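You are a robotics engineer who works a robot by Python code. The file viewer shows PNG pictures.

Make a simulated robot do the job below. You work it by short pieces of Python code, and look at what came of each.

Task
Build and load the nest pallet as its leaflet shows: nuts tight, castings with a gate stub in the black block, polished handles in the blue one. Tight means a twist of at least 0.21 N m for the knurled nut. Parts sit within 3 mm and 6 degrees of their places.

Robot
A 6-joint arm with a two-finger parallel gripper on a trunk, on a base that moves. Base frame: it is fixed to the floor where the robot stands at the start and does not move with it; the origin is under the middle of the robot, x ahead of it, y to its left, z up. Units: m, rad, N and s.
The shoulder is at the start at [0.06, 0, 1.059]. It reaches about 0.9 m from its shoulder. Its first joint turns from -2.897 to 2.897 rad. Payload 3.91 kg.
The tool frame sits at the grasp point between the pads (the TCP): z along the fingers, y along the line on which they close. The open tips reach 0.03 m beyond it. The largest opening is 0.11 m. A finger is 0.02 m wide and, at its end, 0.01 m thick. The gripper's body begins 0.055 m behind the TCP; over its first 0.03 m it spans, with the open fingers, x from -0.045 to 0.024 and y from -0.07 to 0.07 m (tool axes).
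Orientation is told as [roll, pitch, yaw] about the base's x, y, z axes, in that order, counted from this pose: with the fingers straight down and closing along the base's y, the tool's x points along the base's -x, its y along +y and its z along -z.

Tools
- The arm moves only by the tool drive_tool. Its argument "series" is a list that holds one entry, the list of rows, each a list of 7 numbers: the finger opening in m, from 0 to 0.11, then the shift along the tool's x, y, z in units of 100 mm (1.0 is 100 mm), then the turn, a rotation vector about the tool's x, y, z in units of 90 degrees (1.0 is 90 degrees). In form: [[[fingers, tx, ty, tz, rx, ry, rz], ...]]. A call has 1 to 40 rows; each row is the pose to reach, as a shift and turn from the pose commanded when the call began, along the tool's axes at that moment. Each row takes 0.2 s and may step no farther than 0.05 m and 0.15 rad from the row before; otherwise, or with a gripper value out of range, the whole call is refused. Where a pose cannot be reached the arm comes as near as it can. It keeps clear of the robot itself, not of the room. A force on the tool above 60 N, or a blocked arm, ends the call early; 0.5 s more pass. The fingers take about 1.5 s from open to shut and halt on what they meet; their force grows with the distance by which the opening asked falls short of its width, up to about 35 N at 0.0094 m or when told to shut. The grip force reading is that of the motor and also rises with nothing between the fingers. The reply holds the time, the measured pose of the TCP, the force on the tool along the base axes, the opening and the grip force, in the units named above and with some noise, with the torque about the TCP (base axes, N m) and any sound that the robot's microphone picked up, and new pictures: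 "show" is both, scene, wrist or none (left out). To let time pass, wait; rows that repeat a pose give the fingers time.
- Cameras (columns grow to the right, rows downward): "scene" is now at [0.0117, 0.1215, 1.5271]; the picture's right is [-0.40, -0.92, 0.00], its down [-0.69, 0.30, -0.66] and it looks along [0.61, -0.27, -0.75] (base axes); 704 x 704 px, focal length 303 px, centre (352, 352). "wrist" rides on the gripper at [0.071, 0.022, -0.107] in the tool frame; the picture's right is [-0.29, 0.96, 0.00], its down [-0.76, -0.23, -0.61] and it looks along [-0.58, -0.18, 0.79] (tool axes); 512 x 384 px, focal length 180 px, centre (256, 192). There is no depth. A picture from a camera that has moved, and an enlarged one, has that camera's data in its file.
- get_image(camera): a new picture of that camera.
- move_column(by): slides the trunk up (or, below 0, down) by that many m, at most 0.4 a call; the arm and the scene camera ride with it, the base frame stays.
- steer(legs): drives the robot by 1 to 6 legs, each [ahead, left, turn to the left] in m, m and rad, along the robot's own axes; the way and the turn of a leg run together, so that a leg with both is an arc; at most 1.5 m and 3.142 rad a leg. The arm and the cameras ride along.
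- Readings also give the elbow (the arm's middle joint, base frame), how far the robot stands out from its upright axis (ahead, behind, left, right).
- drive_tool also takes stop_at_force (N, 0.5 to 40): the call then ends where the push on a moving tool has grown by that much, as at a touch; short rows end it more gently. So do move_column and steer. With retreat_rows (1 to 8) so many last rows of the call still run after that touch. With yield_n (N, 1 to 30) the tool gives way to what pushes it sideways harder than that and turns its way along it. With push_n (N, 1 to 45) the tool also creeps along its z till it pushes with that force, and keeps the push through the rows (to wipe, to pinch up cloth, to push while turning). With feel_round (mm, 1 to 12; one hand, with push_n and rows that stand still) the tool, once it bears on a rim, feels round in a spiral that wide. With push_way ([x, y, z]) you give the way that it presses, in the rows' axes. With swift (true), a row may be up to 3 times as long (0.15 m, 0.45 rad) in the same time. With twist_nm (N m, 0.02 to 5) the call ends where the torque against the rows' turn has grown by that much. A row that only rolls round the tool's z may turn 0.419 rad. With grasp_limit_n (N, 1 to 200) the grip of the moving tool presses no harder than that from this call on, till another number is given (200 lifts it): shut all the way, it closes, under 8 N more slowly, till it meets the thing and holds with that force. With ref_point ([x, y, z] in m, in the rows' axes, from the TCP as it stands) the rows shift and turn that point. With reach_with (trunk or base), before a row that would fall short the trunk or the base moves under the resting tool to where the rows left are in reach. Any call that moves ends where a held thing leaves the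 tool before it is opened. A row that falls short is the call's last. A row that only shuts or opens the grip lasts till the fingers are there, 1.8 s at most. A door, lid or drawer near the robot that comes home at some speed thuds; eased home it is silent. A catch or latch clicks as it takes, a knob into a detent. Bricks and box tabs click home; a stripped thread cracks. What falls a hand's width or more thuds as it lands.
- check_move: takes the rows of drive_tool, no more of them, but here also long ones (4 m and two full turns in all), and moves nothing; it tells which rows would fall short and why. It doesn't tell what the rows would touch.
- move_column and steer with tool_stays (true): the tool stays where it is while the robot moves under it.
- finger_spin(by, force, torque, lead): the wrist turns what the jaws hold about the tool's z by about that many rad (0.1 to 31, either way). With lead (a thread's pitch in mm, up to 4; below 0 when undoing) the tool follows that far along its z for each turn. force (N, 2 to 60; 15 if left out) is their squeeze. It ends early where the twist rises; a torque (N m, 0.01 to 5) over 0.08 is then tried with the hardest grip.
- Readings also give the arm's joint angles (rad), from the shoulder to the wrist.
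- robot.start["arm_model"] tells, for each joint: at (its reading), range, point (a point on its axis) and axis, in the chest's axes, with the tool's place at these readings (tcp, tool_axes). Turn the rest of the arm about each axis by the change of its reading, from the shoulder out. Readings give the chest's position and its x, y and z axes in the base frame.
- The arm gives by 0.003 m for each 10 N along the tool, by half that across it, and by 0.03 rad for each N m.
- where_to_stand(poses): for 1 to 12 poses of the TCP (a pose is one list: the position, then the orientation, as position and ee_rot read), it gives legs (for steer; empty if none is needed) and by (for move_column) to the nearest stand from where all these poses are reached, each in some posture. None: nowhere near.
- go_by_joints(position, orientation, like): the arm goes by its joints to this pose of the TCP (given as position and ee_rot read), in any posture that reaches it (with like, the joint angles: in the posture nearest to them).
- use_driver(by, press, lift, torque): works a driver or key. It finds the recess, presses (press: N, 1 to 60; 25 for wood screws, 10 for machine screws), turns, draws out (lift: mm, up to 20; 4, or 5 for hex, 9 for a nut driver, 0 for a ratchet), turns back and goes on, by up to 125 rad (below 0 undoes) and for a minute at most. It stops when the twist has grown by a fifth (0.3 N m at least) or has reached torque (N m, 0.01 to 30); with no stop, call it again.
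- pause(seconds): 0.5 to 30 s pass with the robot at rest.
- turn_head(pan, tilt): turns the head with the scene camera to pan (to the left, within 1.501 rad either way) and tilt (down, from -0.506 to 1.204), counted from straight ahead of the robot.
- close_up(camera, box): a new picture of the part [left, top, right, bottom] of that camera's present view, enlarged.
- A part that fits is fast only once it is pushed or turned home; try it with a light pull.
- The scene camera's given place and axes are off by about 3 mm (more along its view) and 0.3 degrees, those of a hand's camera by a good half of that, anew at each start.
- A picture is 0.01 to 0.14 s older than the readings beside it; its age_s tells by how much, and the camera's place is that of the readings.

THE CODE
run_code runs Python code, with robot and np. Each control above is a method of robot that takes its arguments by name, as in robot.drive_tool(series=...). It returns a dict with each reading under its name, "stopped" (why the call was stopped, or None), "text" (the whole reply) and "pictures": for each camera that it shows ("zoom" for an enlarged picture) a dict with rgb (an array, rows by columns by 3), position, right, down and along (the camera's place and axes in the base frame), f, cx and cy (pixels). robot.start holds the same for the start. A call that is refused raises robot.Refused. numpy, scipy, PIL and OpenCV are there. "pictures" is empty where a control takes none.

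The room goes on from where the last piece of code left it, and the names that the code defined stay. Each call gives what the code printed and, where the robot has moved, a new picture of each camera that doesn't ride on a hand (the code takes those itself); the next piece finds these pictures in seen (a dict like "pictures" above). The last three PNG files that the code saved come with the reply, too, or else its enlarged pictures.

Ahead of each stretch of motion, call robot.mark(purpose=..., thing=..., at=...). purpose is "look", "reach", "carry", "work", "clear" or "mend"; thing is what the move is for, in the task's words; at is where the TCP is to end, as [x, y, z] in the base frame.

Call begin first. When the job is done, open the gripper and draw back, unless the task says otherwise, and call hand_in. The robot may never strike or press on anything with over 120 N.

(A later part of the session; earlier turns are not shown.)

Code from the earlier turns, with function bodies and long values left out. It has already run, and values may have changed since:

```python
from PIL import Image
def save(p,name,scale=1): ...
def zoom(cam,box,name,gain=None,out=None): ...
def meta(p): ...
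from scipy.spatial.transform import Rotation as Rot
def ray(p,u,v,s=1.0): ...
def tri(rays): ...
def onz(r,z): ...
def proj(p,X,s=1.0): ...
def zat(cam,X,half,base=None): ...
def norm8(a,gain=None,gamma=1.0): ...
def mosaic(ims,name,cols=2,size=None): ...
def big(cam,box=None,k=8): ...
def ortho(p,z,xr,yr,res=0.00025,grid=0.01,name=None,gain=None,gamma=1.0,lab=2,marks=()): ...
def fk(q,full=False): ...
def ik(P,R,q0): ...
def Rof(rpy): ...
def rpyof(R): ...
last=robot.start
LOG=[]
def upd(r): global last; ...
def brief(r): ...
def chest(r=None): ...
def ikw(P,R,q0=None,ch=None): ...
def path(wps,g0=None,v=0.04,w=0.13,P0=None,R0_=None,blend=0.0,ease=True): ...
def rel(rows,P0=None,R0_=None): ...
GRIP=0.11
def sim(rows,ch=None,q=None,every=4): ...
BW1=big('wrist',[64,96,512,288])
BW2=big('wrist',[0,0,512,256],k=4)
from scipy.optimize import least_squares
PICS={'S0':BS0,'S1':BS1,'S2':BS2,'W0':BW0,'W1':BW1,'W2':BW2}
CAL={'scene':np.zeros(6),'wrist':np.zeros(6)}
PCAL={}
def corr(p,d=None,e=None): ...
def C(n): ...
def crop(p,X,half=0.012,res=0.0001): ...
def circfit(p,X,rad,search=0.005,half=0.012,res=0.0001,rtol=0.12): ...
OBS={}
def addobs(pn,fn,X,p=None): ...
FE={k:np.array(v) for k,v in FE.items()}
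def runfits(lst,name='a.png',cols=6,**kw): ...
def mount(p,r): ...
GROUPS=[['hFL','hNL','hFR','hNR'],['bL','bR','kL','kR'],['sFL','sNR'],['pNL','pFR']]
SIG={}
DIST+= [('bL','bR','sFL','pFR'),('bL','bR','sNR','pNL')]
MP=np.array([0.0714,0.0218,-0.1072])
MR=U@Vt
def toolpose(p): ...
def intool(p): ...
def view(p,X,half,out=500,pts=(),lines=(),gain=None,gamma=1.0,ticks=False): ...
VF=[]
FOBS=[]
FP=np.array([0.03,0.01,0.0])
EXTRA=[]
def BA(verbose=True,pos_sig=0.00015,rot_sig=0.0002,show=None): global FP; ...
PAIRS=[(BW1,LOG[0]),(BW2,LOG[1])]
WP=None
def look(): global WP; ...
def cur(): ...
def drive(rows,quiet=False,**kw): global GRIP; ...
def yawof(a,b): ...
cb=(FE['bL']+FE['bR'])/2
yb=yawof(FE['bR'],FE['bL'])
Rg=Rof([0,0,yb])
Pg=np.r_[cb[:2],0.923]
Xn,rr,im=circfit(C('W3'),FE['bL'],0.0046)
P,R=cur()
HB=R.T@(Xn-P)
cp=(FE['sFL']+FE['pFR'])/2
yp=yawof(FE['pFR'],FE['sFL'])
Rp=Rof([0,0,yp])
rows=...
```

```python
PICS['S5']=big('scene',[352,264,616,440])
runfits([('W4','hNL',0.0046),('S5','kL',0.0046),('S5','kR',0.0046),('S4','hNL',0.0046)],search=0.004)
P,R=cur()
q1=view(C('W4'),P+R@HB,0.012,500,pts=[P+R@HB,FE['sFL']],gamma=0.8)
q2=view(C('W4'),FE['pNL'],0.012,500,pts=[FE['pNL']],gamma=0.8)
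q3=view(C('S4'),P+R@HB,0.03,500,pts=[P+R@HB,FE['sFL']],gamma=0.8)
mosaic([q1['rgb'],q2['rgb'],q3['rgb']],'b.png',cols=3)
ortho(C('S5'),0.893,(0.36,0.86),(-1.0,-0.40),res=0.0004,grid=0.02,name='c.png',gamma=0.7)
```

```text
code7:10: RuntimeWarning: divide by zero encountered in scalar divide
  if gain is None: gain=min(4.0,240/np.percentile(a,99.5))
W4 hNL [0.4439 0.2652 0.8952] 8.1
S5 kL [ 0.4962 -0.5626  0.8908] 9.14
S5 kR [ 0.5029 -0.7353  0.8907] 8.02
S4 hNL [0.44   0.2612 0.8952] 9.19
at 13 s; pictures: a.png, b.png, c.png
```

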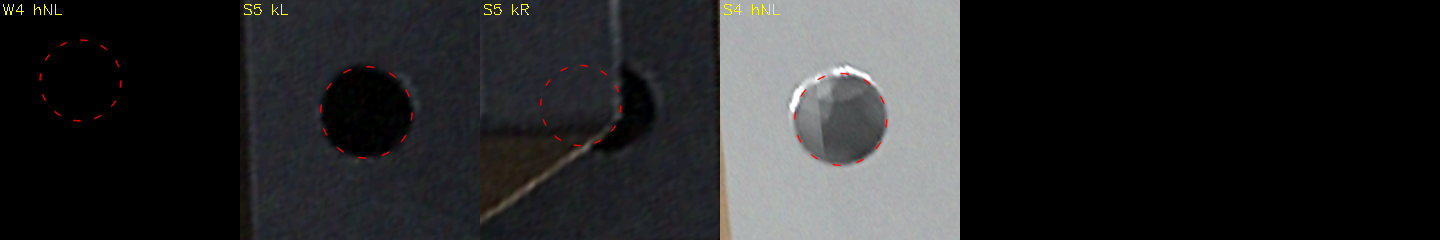

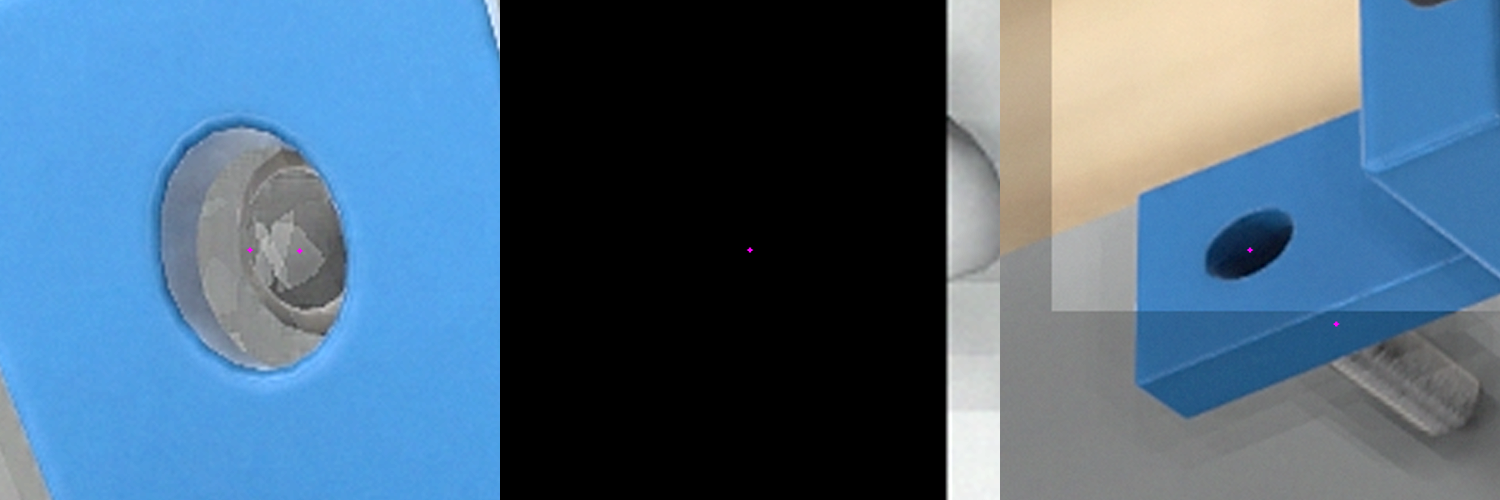

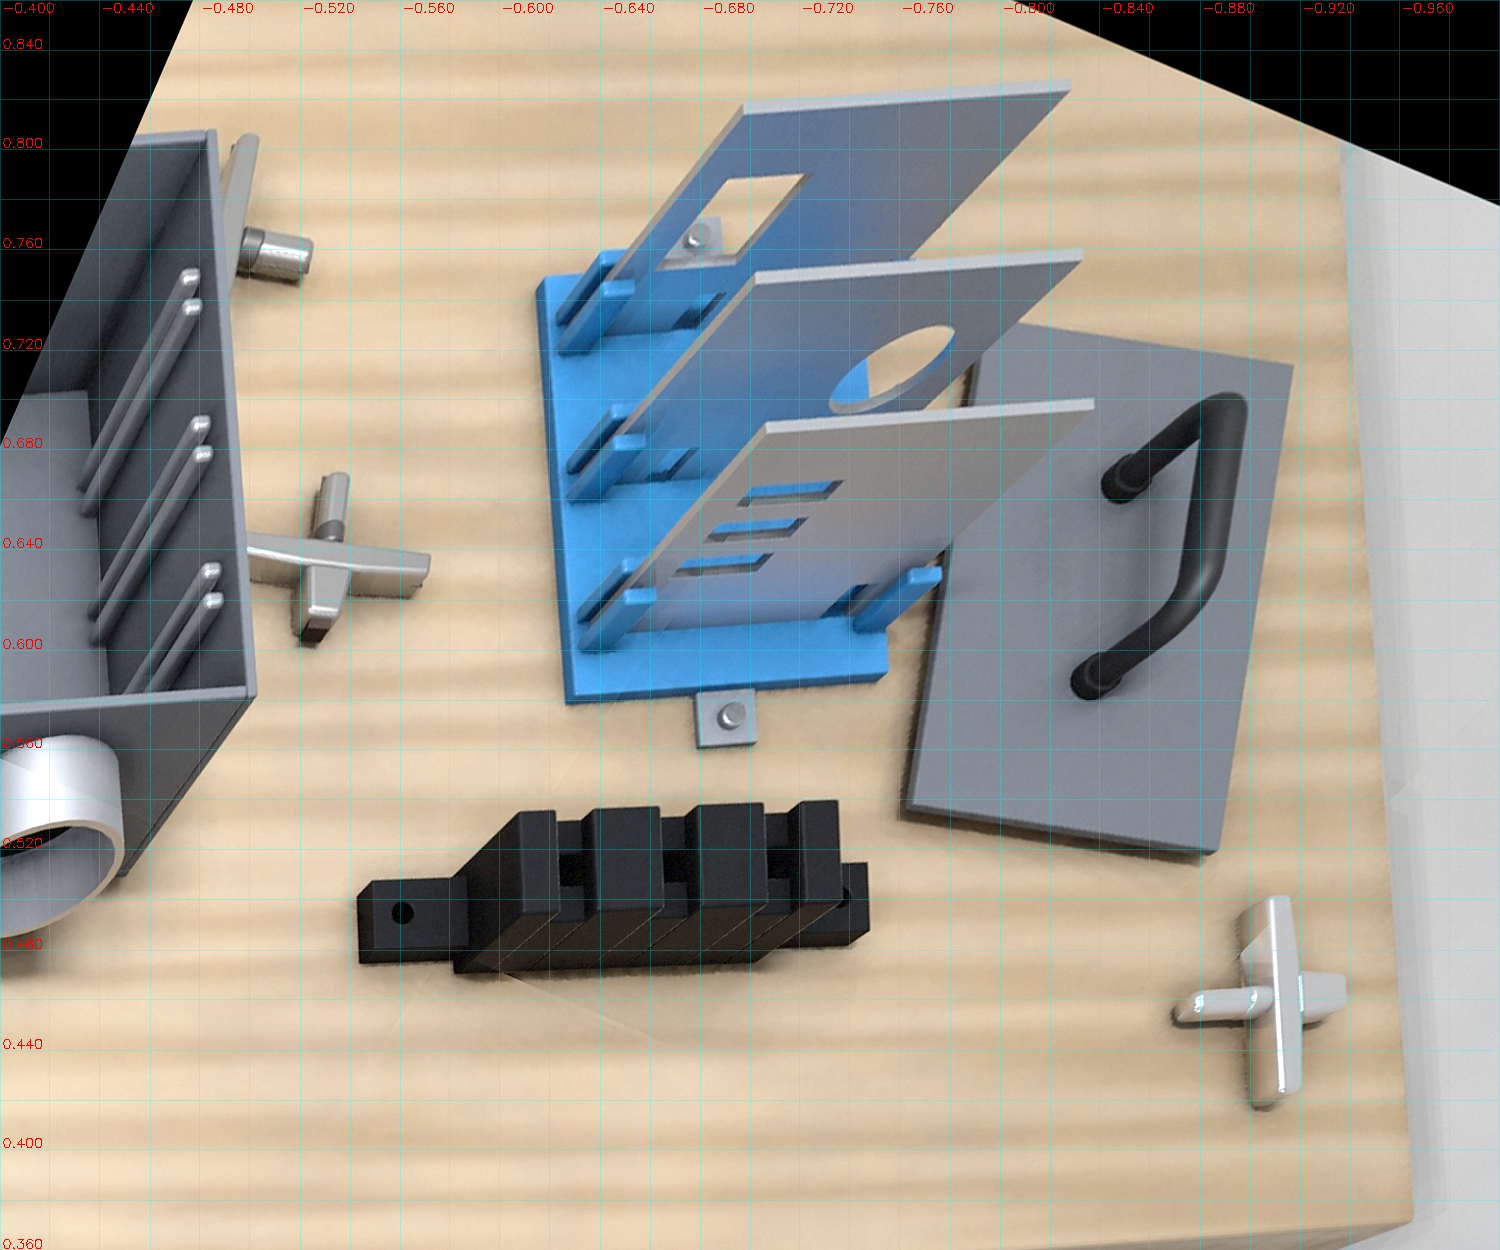

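```python
OBS.pop(('W4','hNL'));OBS.pop(('S5','kR'))
PICS['W4']=big('wrist',[0,0,384,192],k=4)
runfits([('W4','hNL',0.0046),('W4','pNL',0.003),('W4','sFL',0.003)],search=0.002)
```

```text
W4 hNL [0.441  0.2614 0.8952] 9.26
W4 pNL [0.4381 0.2214 0.9094] 5.76
W4 sFL [0.5303 0.2294 0.9196] 5.08
at 13 s; pictures: a.png
```

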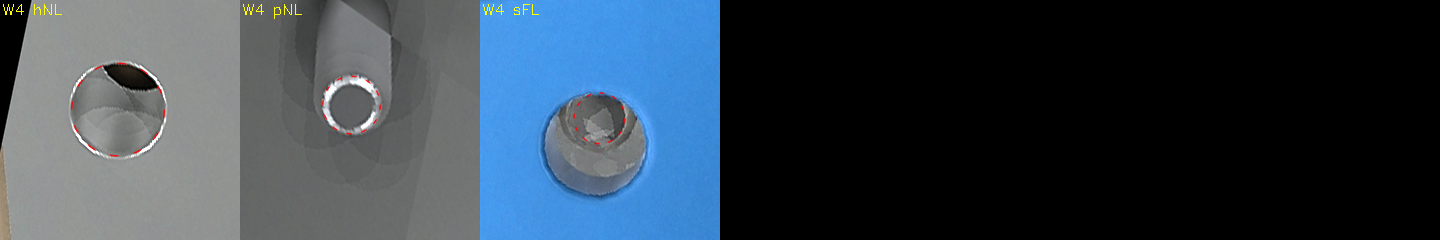

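```python
addobs('W4','sFL',np.array([0.5306,0.2298,0.9196]))
FE['pNL']=np.array([0.4375,0.221,0.9094]);FE['pFR']=np.array([0.547,0.0546,0.9094])
runfits([('W4','pNL',0.0022),('S0','pNL',0.0022),('S0','pFR',0.0022),('S1','pFR',0.0022),('S2b','pNL',0.0022),('W0','pNL',0.0022)],search=0.001,rtol=0.03)
BA()
```

```text
W4 pNL [0.438  0.2215 0.9094] 4.45
S0 pNL [0.4367 0.2209 0.9094] 4.48
S0 pFR [0.547  0.0545 0.9094] 5.11
S1 pFR [0.5465 0.0546 0.9094] 4.47
S2b pNL [0.4367 0.2207 0.9094] 4.58
W0 pNL [0.4369 0.2211 0.9094] 4.59
   W0 kL [ 0.06 -0.34]
cost 34.4 n 35 FP [0.0297 0.0096 0.0009]
scene [-3.3352  0.9691  7.2428 -2.3487  5.3003 -2.1832] +- [1.0785 1.4113 0.9848 1.8139 1.2752 0.813 ]
wrist [-0.8741 -1.4577 -2.12    4.3847 -2.7991  3.2048] +- [0.1203 0.5855 0.9095 1.1958 0.4191 0.5724]
bL [ 0.397 -0.365  0.89 ] [0.22 0.19 1.08]
bR [ 0.4152 -0.5398  0.8899] [0.22 0.19 1.07]
hFL [0.5196 0.2689 0.8935] [0.36 0.35 1.09]
hFR [0.5434 0.0141 0.8936] [0.33 0.28 1.09]
hNL [0.44   0.2616 0.8936] [0.31 0.32 1.07]
hNR [0.4637 0.0068 0.8936] [0.29 0.28 1.09]
kL [ 0.4956 -0.5622  0.89  ] [0.34 0.24 1.08]
kR [ 0.5017 -0.7378  0.8899] [0.43 0.32 1.08]
pFR [0.5467 0.0547 0.9079] [0.45 0.29 1.07]
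pNL [0.4369 0.2212 0.9079] [0.3  0.32 1.06]
sFL [0.5303 0.2297 0.9179] [0.26 0.32 1.11]
sNR [0.4529 0.0461 0.9179] [0.26 0.27 1.1 ]
{'W0': [-0.2, 0.0, -0.4, 0.2, 0.3, -0.1], 'W1': [0.2, -0.1, 0.4, -0.2, -0.3, 0.0]}
at 13 s; pictures: a.png
```

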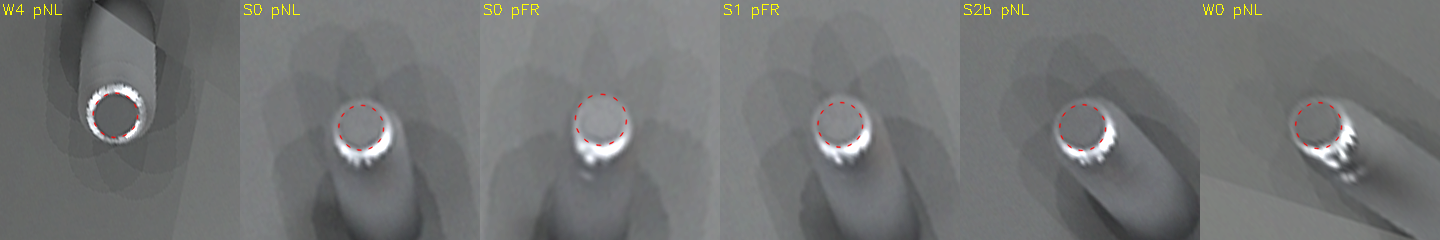

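```python
def hole_in_tool(pn,guess,rad=0.0046,search=0.003,name=None):
    p=C(pn); P,R=toolpose(PICS[pn]); Xn,rr,im=circfit(p,P+R@guess,rad,search=search)
    o=p['position']; d=Xn-o; ot=R.T@(o-P); dt=R.T@d; h=ot+dt*(guess[2]-ot[2])/dt[2]
    if name: Image.fromarray(im).save(name)
    return h,rr*2
HB,dd=hole_in_tool('W4',np.array([0.0873,0.0003,0.0333])); print(HB,dd)
yp=yawof(FE['pFR'],FE['sFL']); Rp=Rof([0,0,yp])
Pt=FE['sFL']-Rp@np.array([HB[0],HB[1]/2,0]); print(Pt,np.degrees(yp),cur()[0])
rows=path([((Pt[0],Pt[1],0.965),Rp,0),((Pt[0],Pt[1],0.932),Rp,0)],v=0.005,ease=False)
r=drive(rows,stop_at_force=6)
PICS['W5']=big('wrist',[0,0,384,96],k=4); save(PICS['W5']['base'],'w.png',2)
```

```text
[0.0871 0.0001 0.0333] 0.009353078704523241
[0.5384 0.1429 0.9179] -84.64552878874505 [0.5386 0.1418 0.9713]
{'stopped': "stopped in row 8: the force on the tool changed by as much as was asked; the commanded pose now lies on the row's line, as far along as the tool got", 'time_s': 15.2, 'position': [0.5379, 0.1435, 0.9379], 'ee_rot': [-0.001, 0.0, -1.477], 'ft_force': [-1.0, 0.2, -2.7], 'torque': [0.0, 0.05, -0.08], 'grip_width': 0.0397, 'gripper_force': 35.1, 'joint angles': [-0.744, 0.955, 0.0, 0.986, 0.003, 1.199, 2.225]}
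  | joints allow a turn about the tool's z of: [0.698, -5.236]
  pose [0.5386 0.1427 0.938 ] [  0.02   0.15 -84.59] err mm [ 0.25 -0.29  6.  ] deg [ 0.15 -0.    0.05]
at 15 s; pictures: scene, w.png
```

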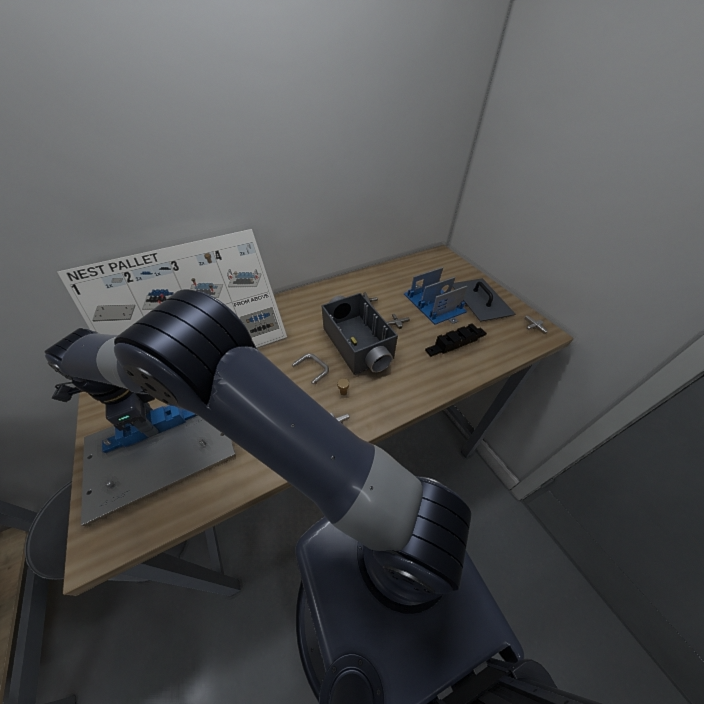

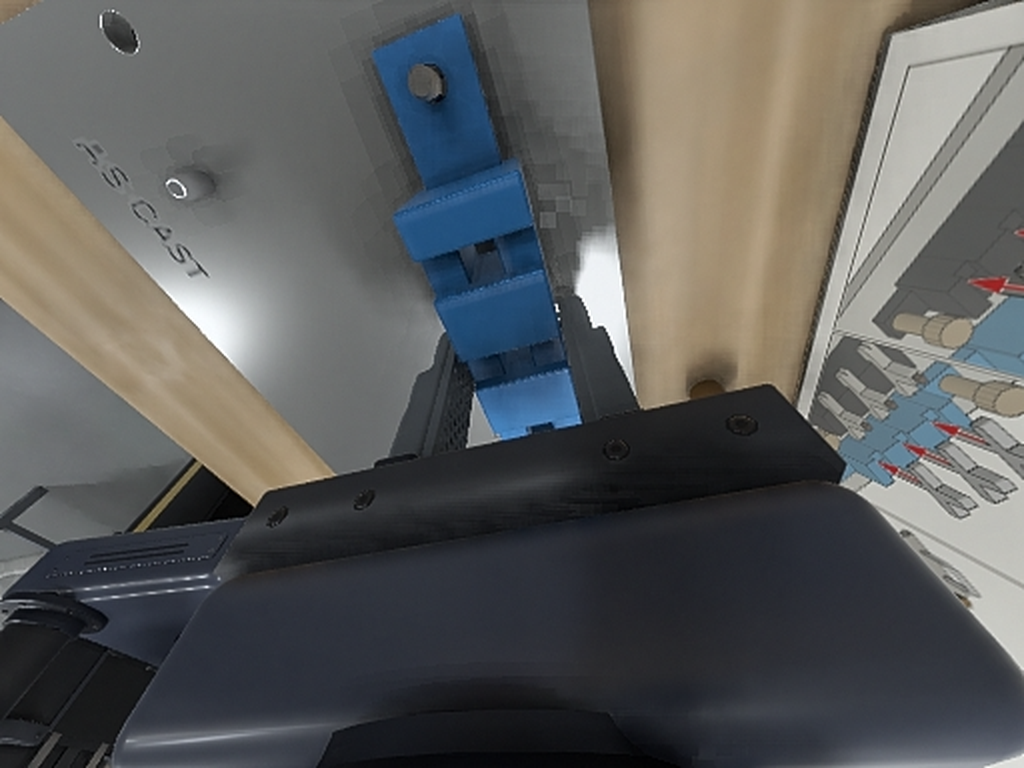

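```python
PICS['S6']=big('scene',[88,352,264,528])
p=C('S6')
mosaic([view(p,FE['sFL']-[0,0,0.018],0.035,700,gamma=0.8)['rgb'],view(p,FE['pFR']-[0,0,0.008],0.035,700,gamma=0.8)['rgb']],'a.png')
```

```text
at 15 s; pictures: a.png
```

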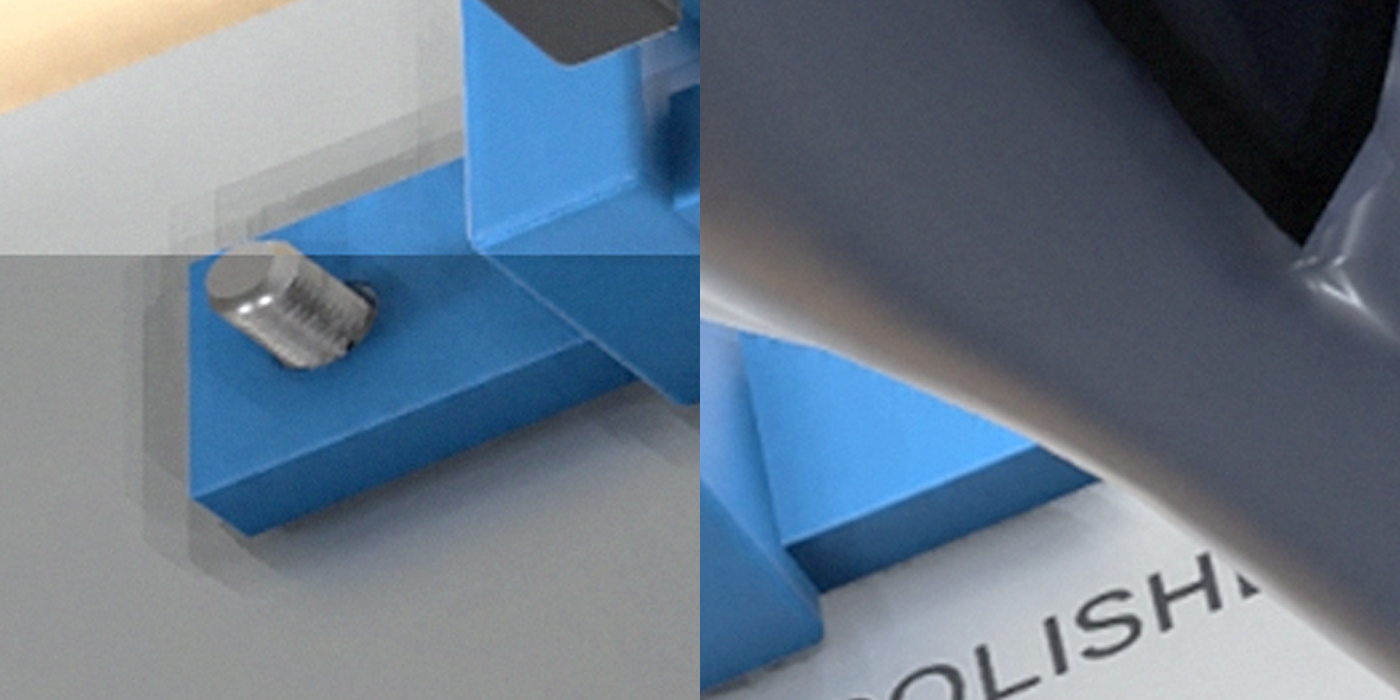

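```python
P,R=cur()
rows=path([(P-[0,0,0.006],R,0)],v=0.002,ease=False)
r=drive(rows,stop_at_force=12)
```

```text
{'stopped': "stopped in row 4: the force on the tool changed by as much as was asked; the commanded pose now lies on the row's line, as far along as the tool got", 'time_s': 16.8, 'position': [0.5379, 0.1435, 0.9378], 'ee_rot': [0.001, 0.0, -1.477], 'ft_force': [-1.7, 0.3, 0.4], 'torque': [0.0, 0.02, -0.02], 'grip_width': 0.0397, 'gripper_force': 34.4, 'joint angles': [-0.744, 0.955, 0.0, 0.986, 0.002, 1.199, 2.225]}
  | joints allow a turn about the tool's z of: [0.698, -5.236]
  pose [0.5386 0.1427 0.9378] [  0.06   0.12 -84.58] err mm [0.   0.04 5.83] deg [-0.03 -0.05  0.01]
at 17 s; pictures: scene
```

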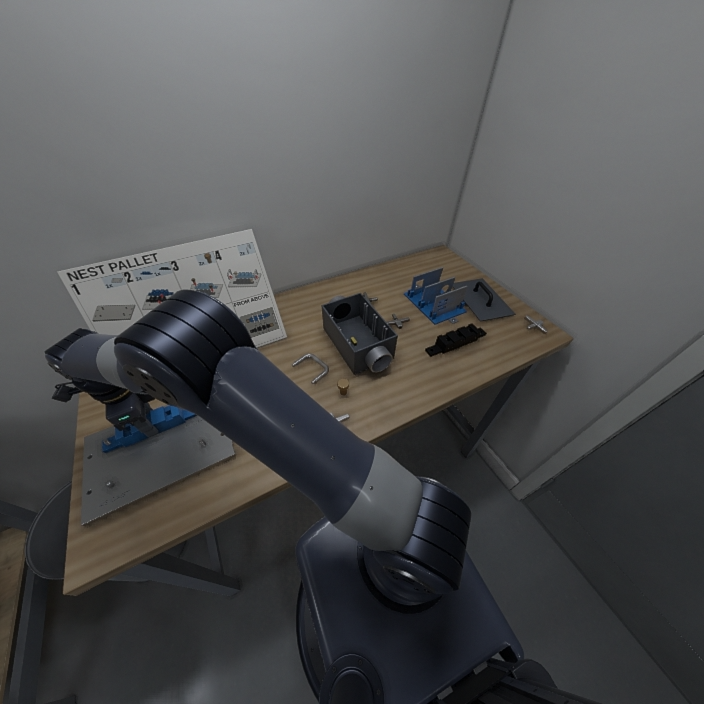

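```python
P,R=cur()
robot.mark(purpose='clear',thing='blue block',at=(P+[0,0,0.06]).tolist())
r=drive([(P,R,0.056)]+path([(P+[0,0,0.055],R,0.06)],g0=0.056,v=0.03,ease=False))
ck=(FE['kL']+FE['kR'])/2; yk=yawof(FE['kR'],FE['kL']); print(ck,np.degrees(yk))
Rg=Rof([0,0,yk]); Pg=np.r_[ck[:2],0.922]
robot.mark(purpose='reach',thing='black block',at=Pg.tolist())
rows=path([((0.52,0.08,1.03),R,0.062),((0.44,-0.3,1.04),Rg,0.062),((ck[0]-0.005,ck[1]+0.03,1.025),Rg,0.062),((ck[0],ck[1],0.985),Rg,0.06)],blend=1.2)
sim(rows,every=6)
r=drive(rows)
PICS['W7']=big('wrist',[128,0,384,288],k=4); save(PICS['W7']['base'],'w.png',2)
PICS['S7']=big('scene',[0,352,264,528])
runfits([('W7','kL',0.0046),('W7','kR',0.0046)],search=0.003)
ortho(C('S7'),0.932,(0.37,0.62),(-0.02,0.31),res=0.00025,grid=0.01,name='b.png',gamma=0.8)
```

```text
{'stopped': None, 'time_s': 18.1, 'position': [0.5395, 0.1436, 0.991], 'ee_rot': [-0.001, -0.002, -1.477], 'ft_force': [-0.1, -0.1, -0.3], 'torque': [0.0, -0.01, 0.0], 'grip_width': 0.0596, 'gripper_force': 0.0, 'joint angles': [-0.742, 0.895, 0.0, 0.923, 0.002, 1.323, 2.224]}
  | joints allow a turn about the tool's z of: [0.698, -5.236]
  pose [0.5388 0.1438 0.9907] [ -0.14   0.06 -84.73] err mm [ 0.14  1.09 -2.15] deg [-0.08  0.19 -0.15]
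[ 0.4986 -0.65    0.8899] -88.0039728166132
0 [0.5342 0.1283 1.0003] [-0.73  0.84  0.99  0.    1.3   2.21]  
6 [ 0.4856 -0.0836  1.0343] [-0.42  0.4   1.59  0.    1.14  1.93]  
12 [ 0.4449 -0.3045  1.039 ] [0.16 0.22 1.82 0.   1.11 1.38]  
18 [ 0.478  -0.5268  1.0294] [0.65 0.53 1.43 0.   1.18 0.89]  
23 [ 0.4986 -0.65    0.985 ] [0.81 0.82 1.08 0.   1.24 0.74]  
max joint step 0.11
{'stopped': None, 'time_s': 24.0, 'position': [0.4989, -0.6514, 0.9861], 'ee_rot': [0.002, 0.002, -1.533], 'ft_force': [-1.1, 0.3, 0.1], 'torque': [0.0, 0.0, -0.01], 'grip_width': 0.0606, 'gripper_force': 0.1, 'joint angles': [0.803, 0.817, 0.0, 1.084, 0.003, 1.239, 0.735]}
  | joints allow a turn about the tool's z of: [2.269, -3.665]
  pose [ 0.498  -0.651   0.9861] [  0.07   0.19 -87.94] err mm [-0.62 -0.97  1.14] deg [ 0.19 -0.06  0.07]
W7 kL [ 0.4963 -0.5623  0.89  ] 9.43
W7 kR [ 0.5025 -0.7377  0.8899] 9.29
at 24 s; pictures: scene, w.png, a.png, b.png
```

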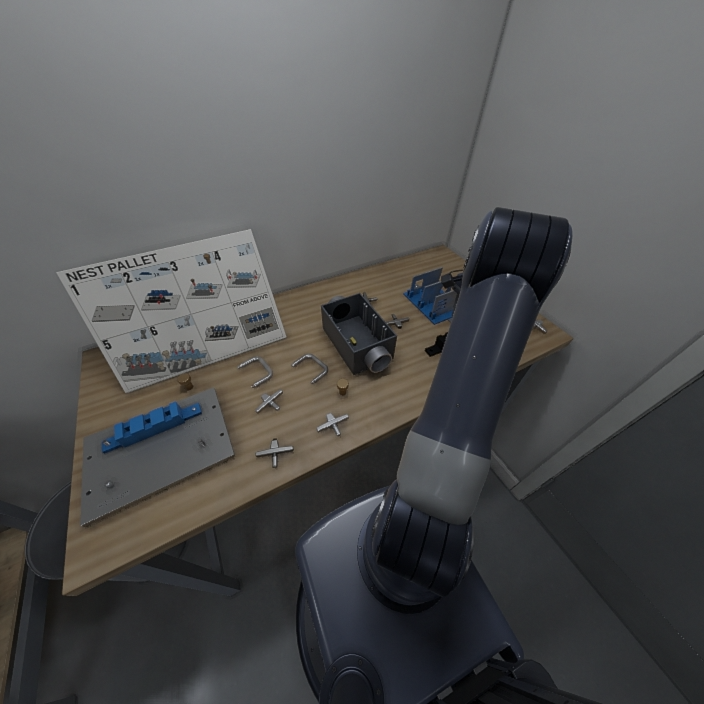

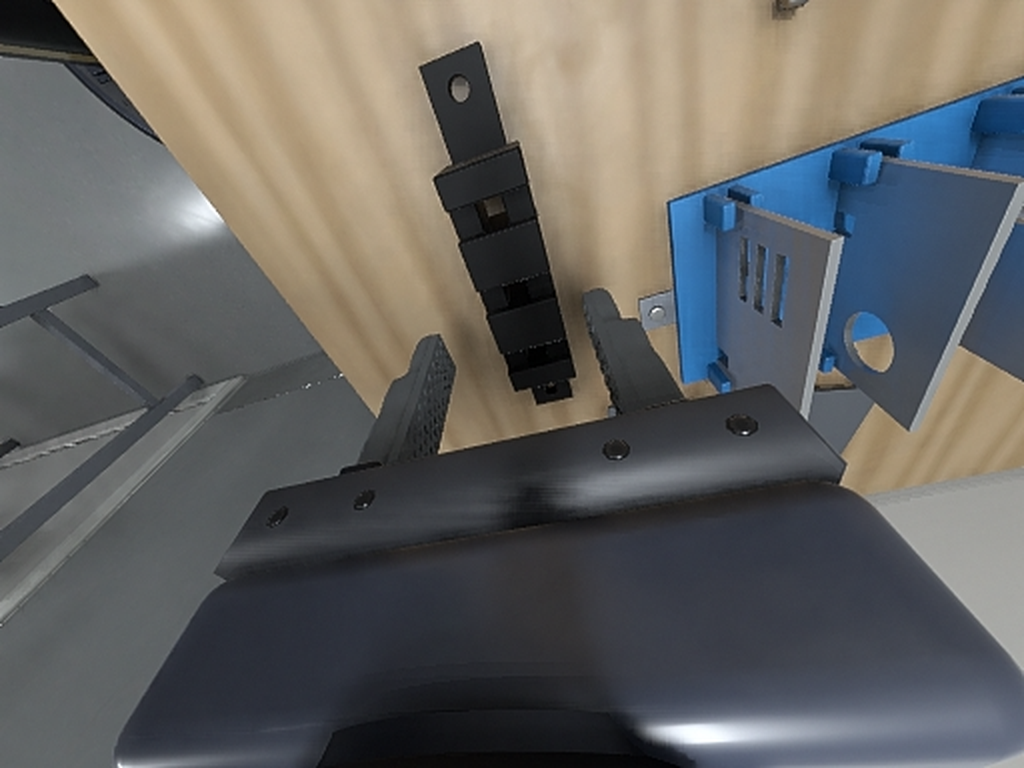

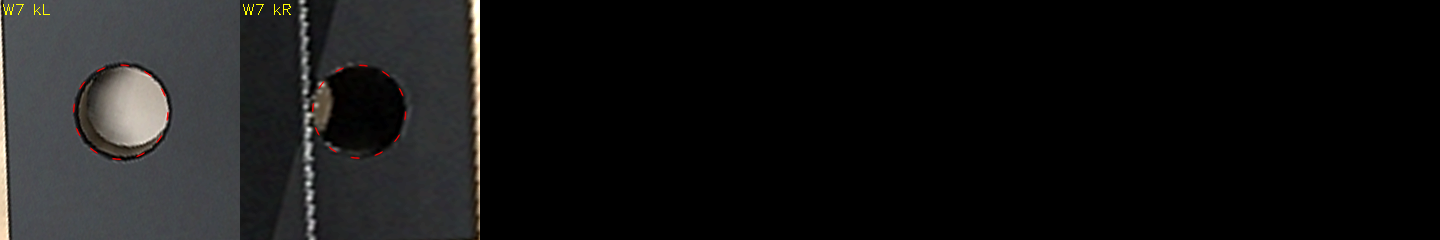

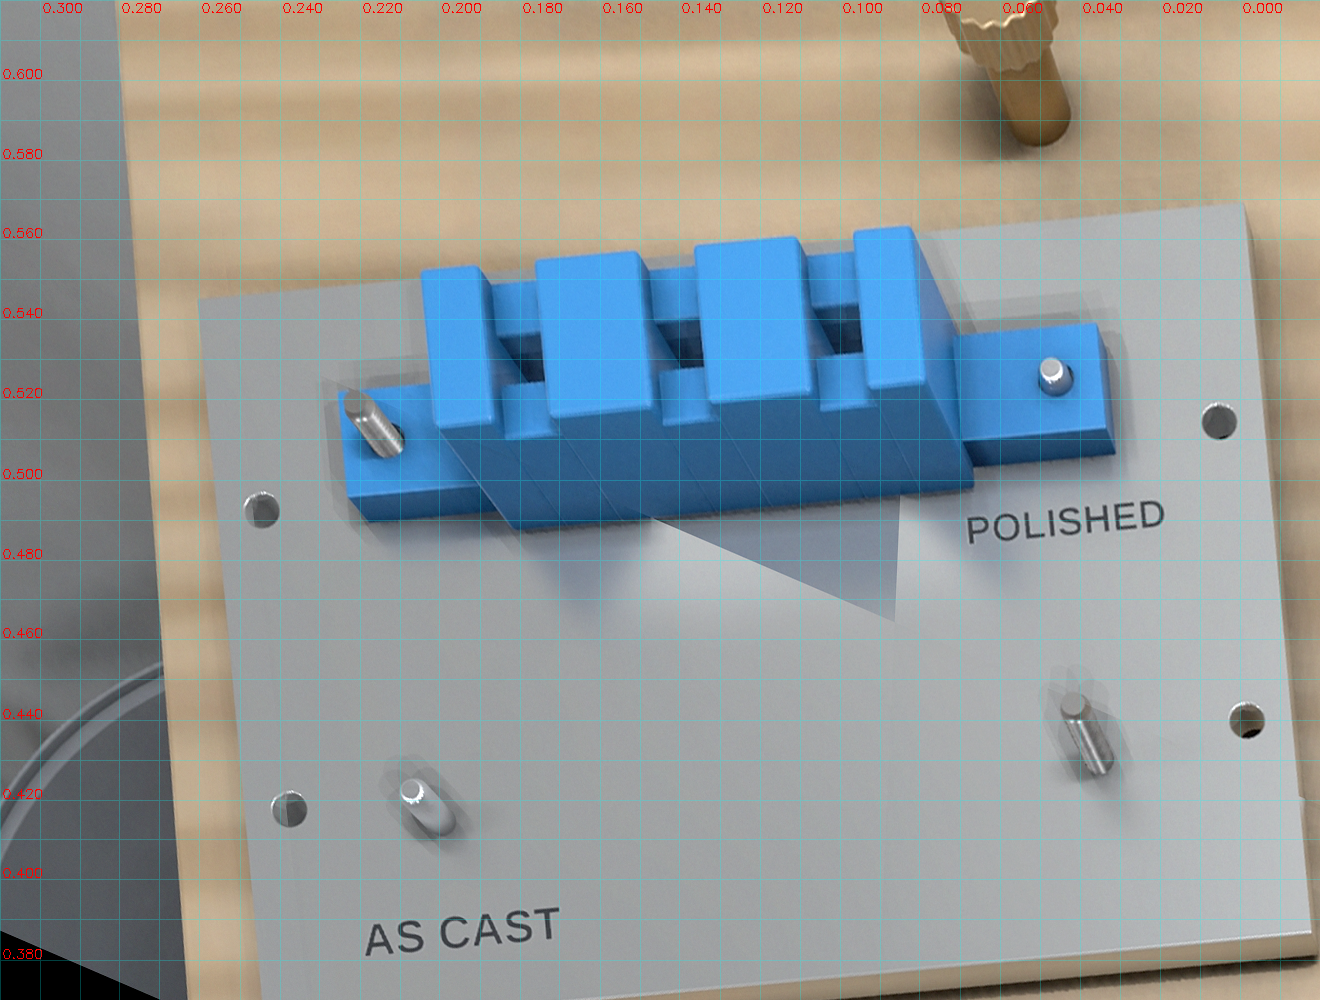

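```python
runfits([('S7',h,0.0046) for h in('hFL','hNL','hFR','hNR')]+[('S7','sNR',0.003)],name='c.png',search=0.002)
BA(show=['kL','kR','pNL','sNR','sFL','hFL'])
ck=(FE['kL']+FE['kR'])/2; yk=yawof(FE['kR'],FE['kL'])
Rg=Rof([0,0,yk]); Pg=np.r_[ck[:2],0.922]
rows=path([(Pg,Rg,0.055)],v=0.025)+[(Pg,Rg,0.0)]
r=drive(rows)
PICS['W8']=big('wrist',[128,0,384,96],k=4)
P,R=cur(); HK,dd=hole_in_tool('W8',np.array([0.088,0,P[2]-FE['kL'][2]]),name='a.png'); print(HK,dd)
cp=(FE['sNR']+FE['pNL'])/2; yp=yawof(FE['sNR'],FE['pNL']); print(cp,np.degrees(yp)); Rp=Rof([0,0,yp])
assert 0.036<r['grip_width']<0.043
Pt=FE['pNL']-Rp@np.array([HK[0],0,0]); ZK=P[2]+0.0145
robot.mark(purpose='carry',thing='black block',at=[Pt[0],Pt[1],ZK])
rows=path([(P+[0,0,0.06],R,0),((0.43,-0.55,1.03),R,0),((0.41,-0.3,1.03),Rp,0),((Pt[0]-0.005,Pt[1]-0.05,1.005),Rp,0),((Pt[0],Pt[1],0.985),Rp,0),((Pt[0],Pt[1],ZK+0.031),Rp,0)],v=0.04,blend=0.8)
r=drive(rows)
PICS['W9']=big('wrist',[0,0,512,96],k=4); save(PICS['W9']['base'],'w.png',2)
```

```text
S7 hFL [0.5198 0.269  0.8935] 9.14
S7 hNL [0.4402 0.2617 0.8936] 9.19
S7 hFR [0.5434 0.0141 0.8936] 9.18
S7 hNR [0.4638 0.0068 0.8936] 9.21
S7 sNR [0.4531 0.0459 0.9179] 5.93
   W0 kL [ 0.09 -0.32]
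cost 37.4 n 42 FP [0.0297 0.0096 0.0008]
scene [-3.5655  1.1123  7.2306 -2.0328  5.4398 -2.5885] +- [0.8485 1.3657 0.8919 1.7169 1.0109 0.7749]
wrist [-0.9028 -1.5452 -2.1361  3.7838 -2.6345  2.8425] +- [0.1191 0.5818 0.8622 1.0402 0.4131 0.5307]
hFL [0.5195 0.2689 0.8935] [0.34 0.31 1.07]
kL [ 0.4961 -0.5624  0.8899] [0.21 0.19 1.05]
kR [ 0.5023 -0.738   0.8898] [0.22 0.23 1.04]
pNL [0.4368 0.2212 0.9079] [0.3  0.28 1.04]
sFL [0.5302 0.2297 0.9178] [0.26 0.29 1.08]
sNR [0.453  0.046  0.9179] [0.25 0.25 1.07]
{'W0': [-0.2, 0.0, -0.5, 0.3, 0.3, -0.1], 'W1': [0.2, -0.1, 0.4, -0.3, -0.4, 0.1]}
{'stopped': None, 'time_s': 25.8, 'position': [0.5017, -0.6498, 0.922], 'ee_rot': [-0.003, -0.003, -1.534], 'ft_force': [-0.3, 0.3, 1.8], 'torque': [0.07, 0.01, 0.0], 'grip_width': 0.0395, 'gripper_force': 34.8, 'joint angles': [0.796, 0.904, 0.0, 1.136, -0.005, 1.098, 0.747]}
  | joints allow a turn about the tool's z of: [2.269, -3.665]
  pose [ 0.5018 -0.6486  0.9223] [ -0.06  -0.25 -87.85] err mm [2.62 1.53 0.33] deg [-0.25  0.05  0.11]
[0.0876 0.0001 0.0324] 0.009416252969080507
[0.4449 0.1336 0.9129] -84.7280926013311
{'stopped': None, 'time_s': 31.7, 'position': [0.4456, 0.1311, 0.9678], 'ee_rot': [0.006, -0.002, -1.48], 'ft_force': [0.1, 1.8, -1.9], 'torque': [0.0, 0.01, 0.01], 'grip_width': 0.0395, 'gripper_force': 35.1, 'joint angles': [-0.852, 0.731, 0.0, 1.297, -0.005, 1.11, 2.34]}
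  | joints allow a turn about the tool's z of: [0.524, -5.236]
  pose [0.4455 0.1314 0.9685] [  0.25  -0.04 -84.77] err mm [ 0.61 -2.54  0.63] deg [-0.02 -0.25 -0.04]
at 32 s; pictures: scene, c.png, a.png, w.png
```

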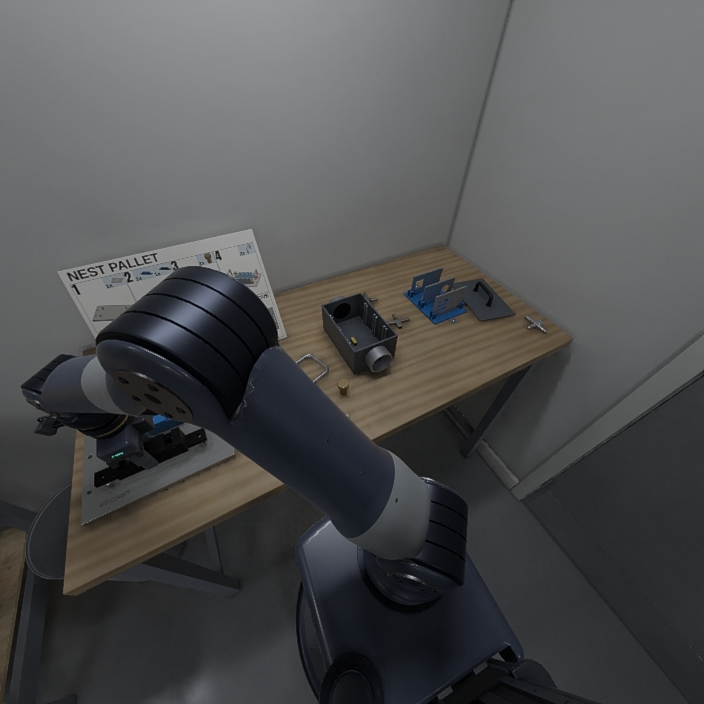

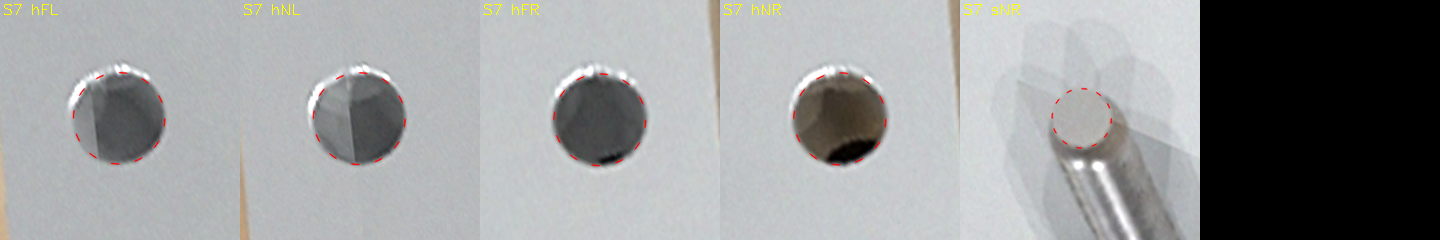

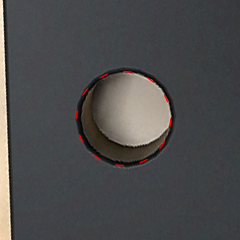

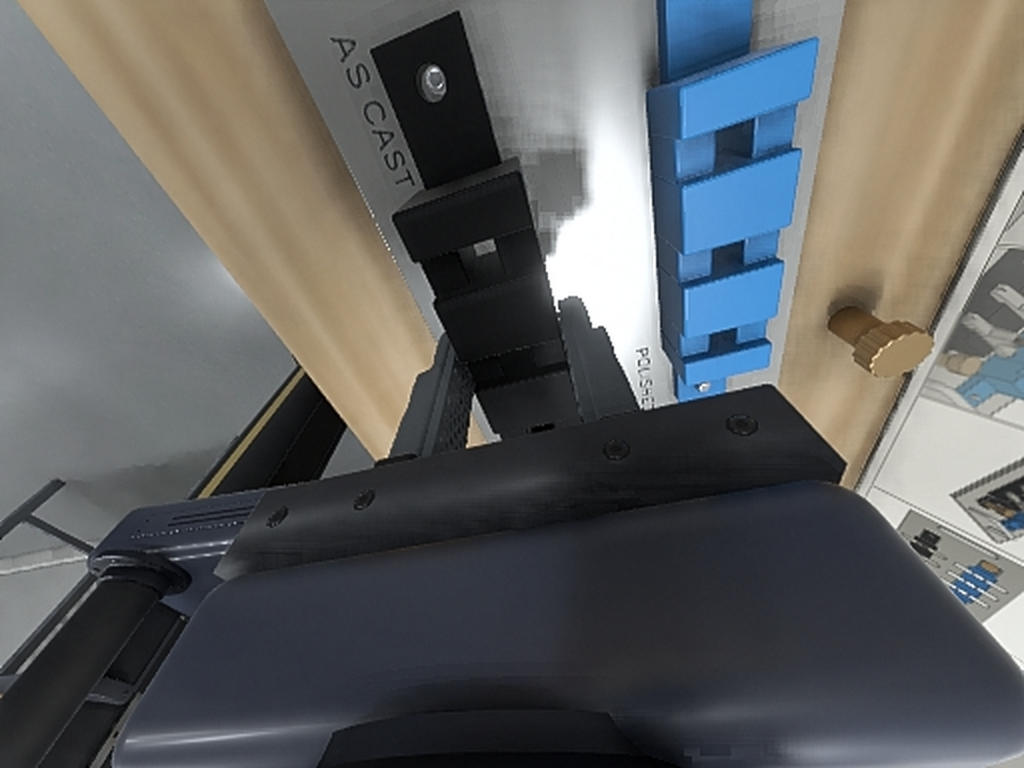

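```python
MOV=[]
def drive(rows,quiet=False,**kw):
    global GRIP
    P0,R0_=cur(); q0=last['joint angles']
    r=upd(robot.drive_tool(series=[rel(rows)],**kw)); GRIP=rows[-1][2]
    look(); PAIRS.append((meta(WP),LOG[-1])); P,R=cur()
    MOV.append(dict(P0=P0,R0=R0_,q0=q0,rows=rows,P=P,R=R,q=r['joint angles'],stopped=r['stopped'],ch=chest(),kw=kw))
    if not quiet:
        brief(r); print('  pose',P,np.degrees(rpyof(R)).round(2),'err mm',np.round((P-rows[-1][0])*1000,2),'deg',np.degrees(Rot.from_matrix(R@rows[-1][1].T).as_rotvec()).round(2))
    return r
HK,dd=hole_in_tool('W9',HK); print(HK,dd)
Pt=FE['pNL']-Rp@np.array([HK[0],0,0])
r=drive(path([((Pt[0],Pt[1],ZK+0.0265),Rp,0)],v=0.003,ease=False))
P,R=cur(); print('pin end',(P+R@np.array([HK[0],0,0.043])-FE['pNL'])*1000,'stud end',(P+R@np.array([HK[0]-0.1757,0,0.043])-FE['sNR'])*1000)
```

```text
[0.0874 0.0002 0.0324] 0.008985352126954138
{'stopped': None, 'time_s': 32.4, 'position': [0.4451, 0.1338, 0.9633], 'ee_rot': [-0.005, -0.001, -1.48], 'ft_force': [-0.7, 0.3, -2.9], 'torque': [0.03, -0.01, 0.01], 'grip_width': 0.0395, 'gripper_force': 34.8, 'joint angles': [-0.853, 0.744, 0.0, 1.293, 0.003, 1.107, 2.337]}
  | joints allow a turn about the tool's z of: [0.524, -5.236]
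  pose [0.4447 0.1343 0.963 ] [ -0.14   0.03 -84.8 ] err mm [-0.16  0.09 -0.32] deg [ 0.02  0.15 -0.08]
pin end [-0.1505  0.1166 12.1955] stud end [-0.4019  0.2873  2.0528]
at 32 s; pictures: scene
```

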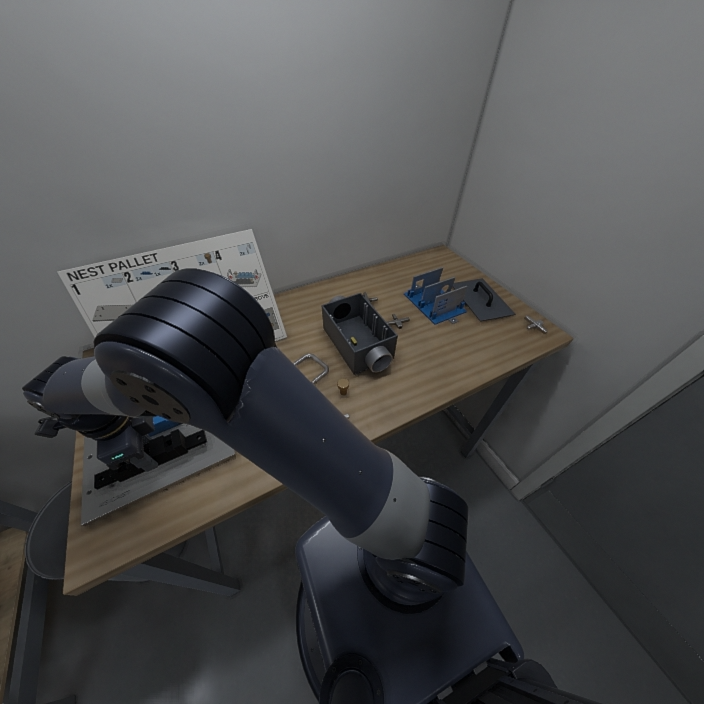

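```python
P,R=cur()
r=drive(path([((P[0],P[1],ZK-0.004),R,0)],v=0.005,ease=False),stop_at_force=8)
print(ZK)
PICS['S9']=big('scene',[88,352,264,528]); p=C('S9')
mosaic([view(p,FE['pNL']-[0,0,0.008],0.035,600,gamma=0.6)['rgb'],view(p,FE['sNR']-[0,0,0.015],0.035,600,gamma=0.6)['rgb']],'a.png')
```

```text
{'stopped': "stopped in row 6: the force on the tool changed by as much as was asked; the commanded pose now lies on the row's line, as far along as the tool got", 'time_s': 34.1, 'position': [0.4464, 0.1345, 0.947], 'ee_rot': [-0.002, 0.003, -1.477], 'ft_force': [-0.8, -0.6, -2.4], 'torque': [-0.04, 0.03, -0.02], 'grip_width': 0.0395, 'gripper_force': 34.4, 'joint angles': [-0.855, 0.768, 0.0, 1.306, 0.003, 1.068, 2.335]}
  | joints allow a turn about the tool's z of: [0.524, -5.236]
  pose [0.4449 0.1345 0.9476] [ -0.17   0.1  -84.67] err mm [ 0.2   0.27 14.81] deg [0.06 0.03 0.13]
0.9368327184700704
at 34 s; pictures: scene, a.png
```

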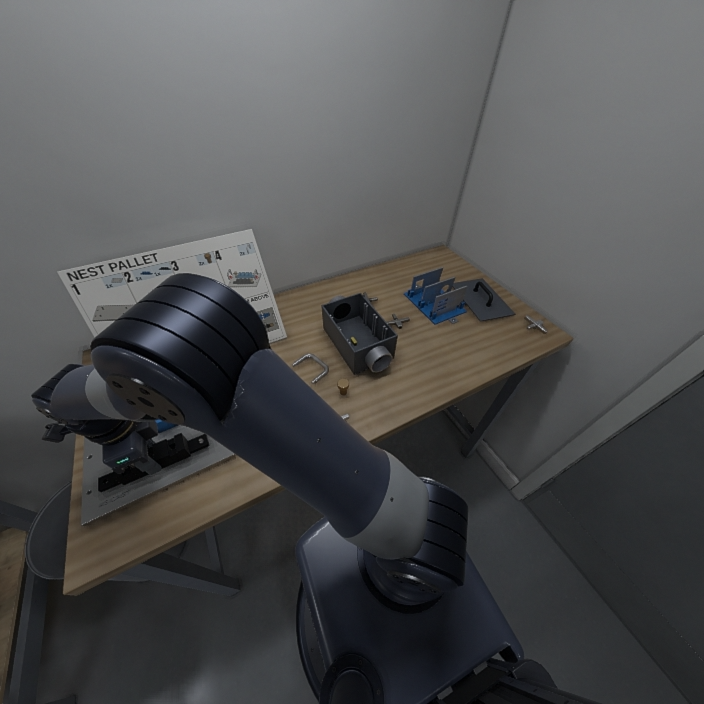

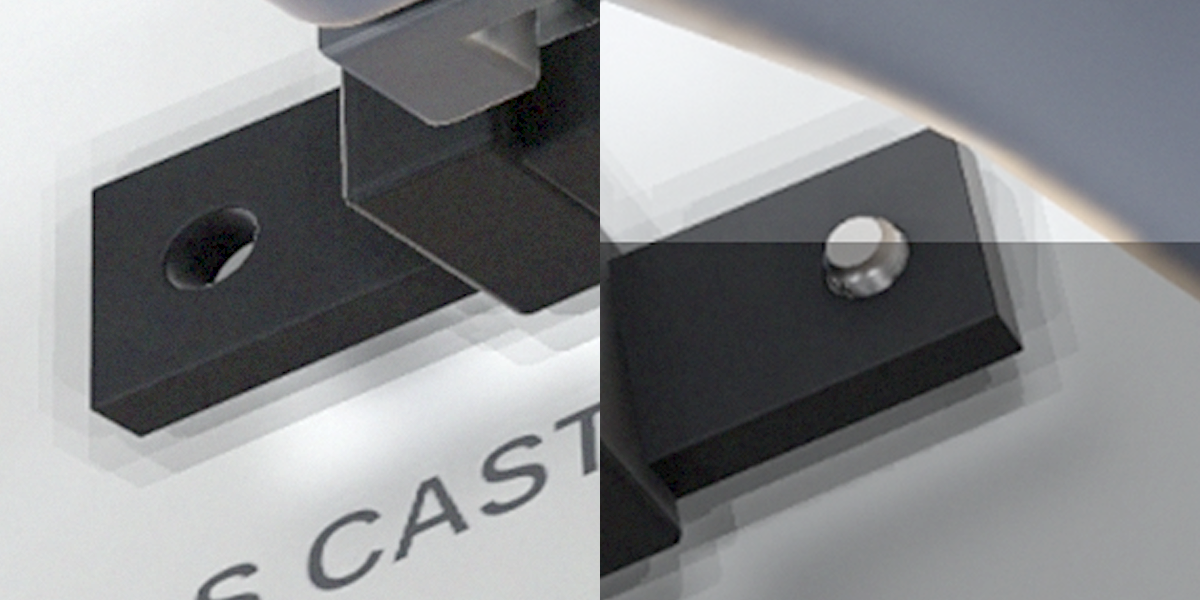

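```python
PICS['W10']=big('wrist',[192,0,256,96],k=8)
P,R=cur(); h,dd=hole_in_tool('W10',HK); print(h,dd,(P+R@h-FE['pNL'])*1000)
im=ortho(C('W10'),FE['pNL'][2],(0.427,0.447),(0.211,0.231),res=0.00003,grid=0.002,gamma=0.7,marks=[FE['pNL']])
Xs,rr,im2=circfit(C('S9'),FE['sNR'],0.003,search=0.002); print(Xs-FE['sNR'])
mosaic([im,im2],'a.png')
```

```text
[ 0.0877 -0.0002  0.0324] 0.009112007012848098 [-0.3461  0.7571  7.4861]
[ 0.0001 -0.0001  0.    ]
at 34 s; pictures: a.png
```

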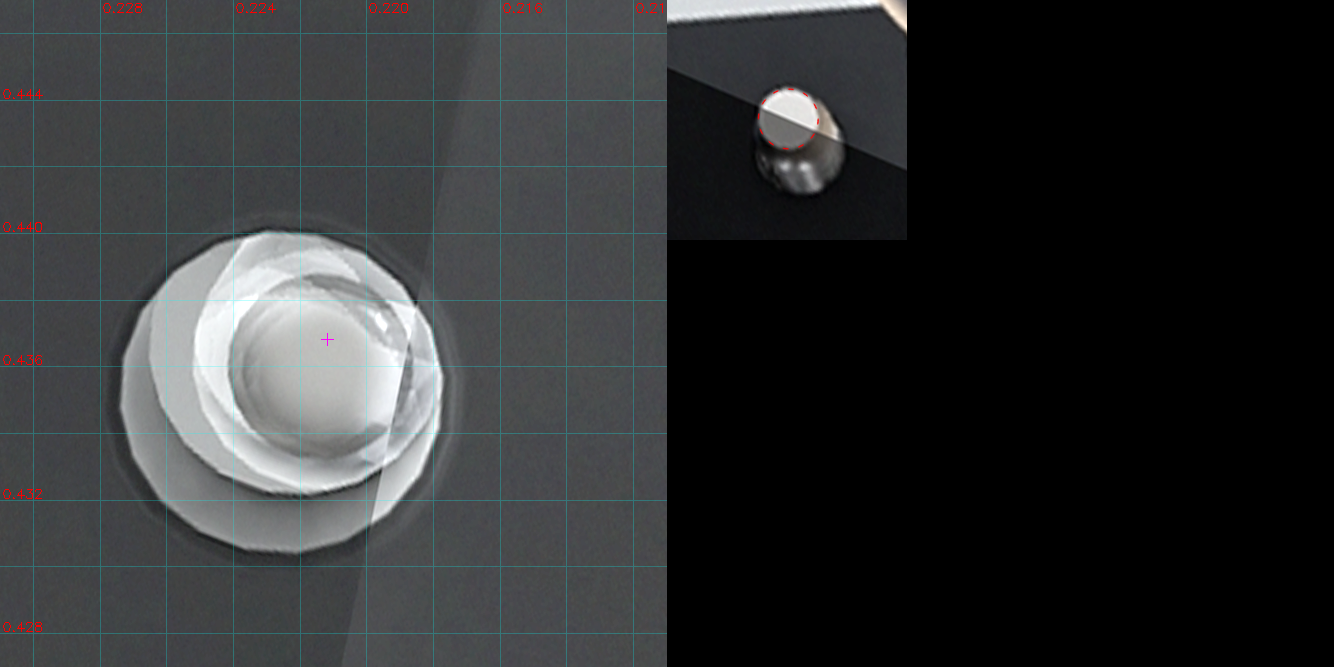

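```python
P,R=cur(); P2=P+[-0.0002,-0.0006,0]
r=drive(path([(P2-[0,0,0.001],R,0),((P2[0],P2[1],ZK-0.004),R,0)],v=0.003,ease=False),stop_at_force=14)
```

```text
{'stopped': None, 'time_s': 35.5, 'position': [0.4451, 0.1347, 0.9364], 'ee_rot': [0.0, -0.012, -1.475], 'ft_force': [-1.7, 0.1, 9.4], 'torque': [-0.56, 0.0, -0.03], 'grip_width': 0.0396, 'gripper_force': 35.1, 'joint angles': [-0.859, 0.791, 0.0, 1.306, -0.009, 1.052, 2.344]}
  | joints allow a turn about the tool's z of: [0.524, -5.236]
  pose [0.4444 0.1346 0.937 ] [  0.05  -0.61 -84.5 ] err mm [-0.33  0.67  4.12] deg [-0.69 -0.29  0.18]
at 36 s; pictures: scene
```

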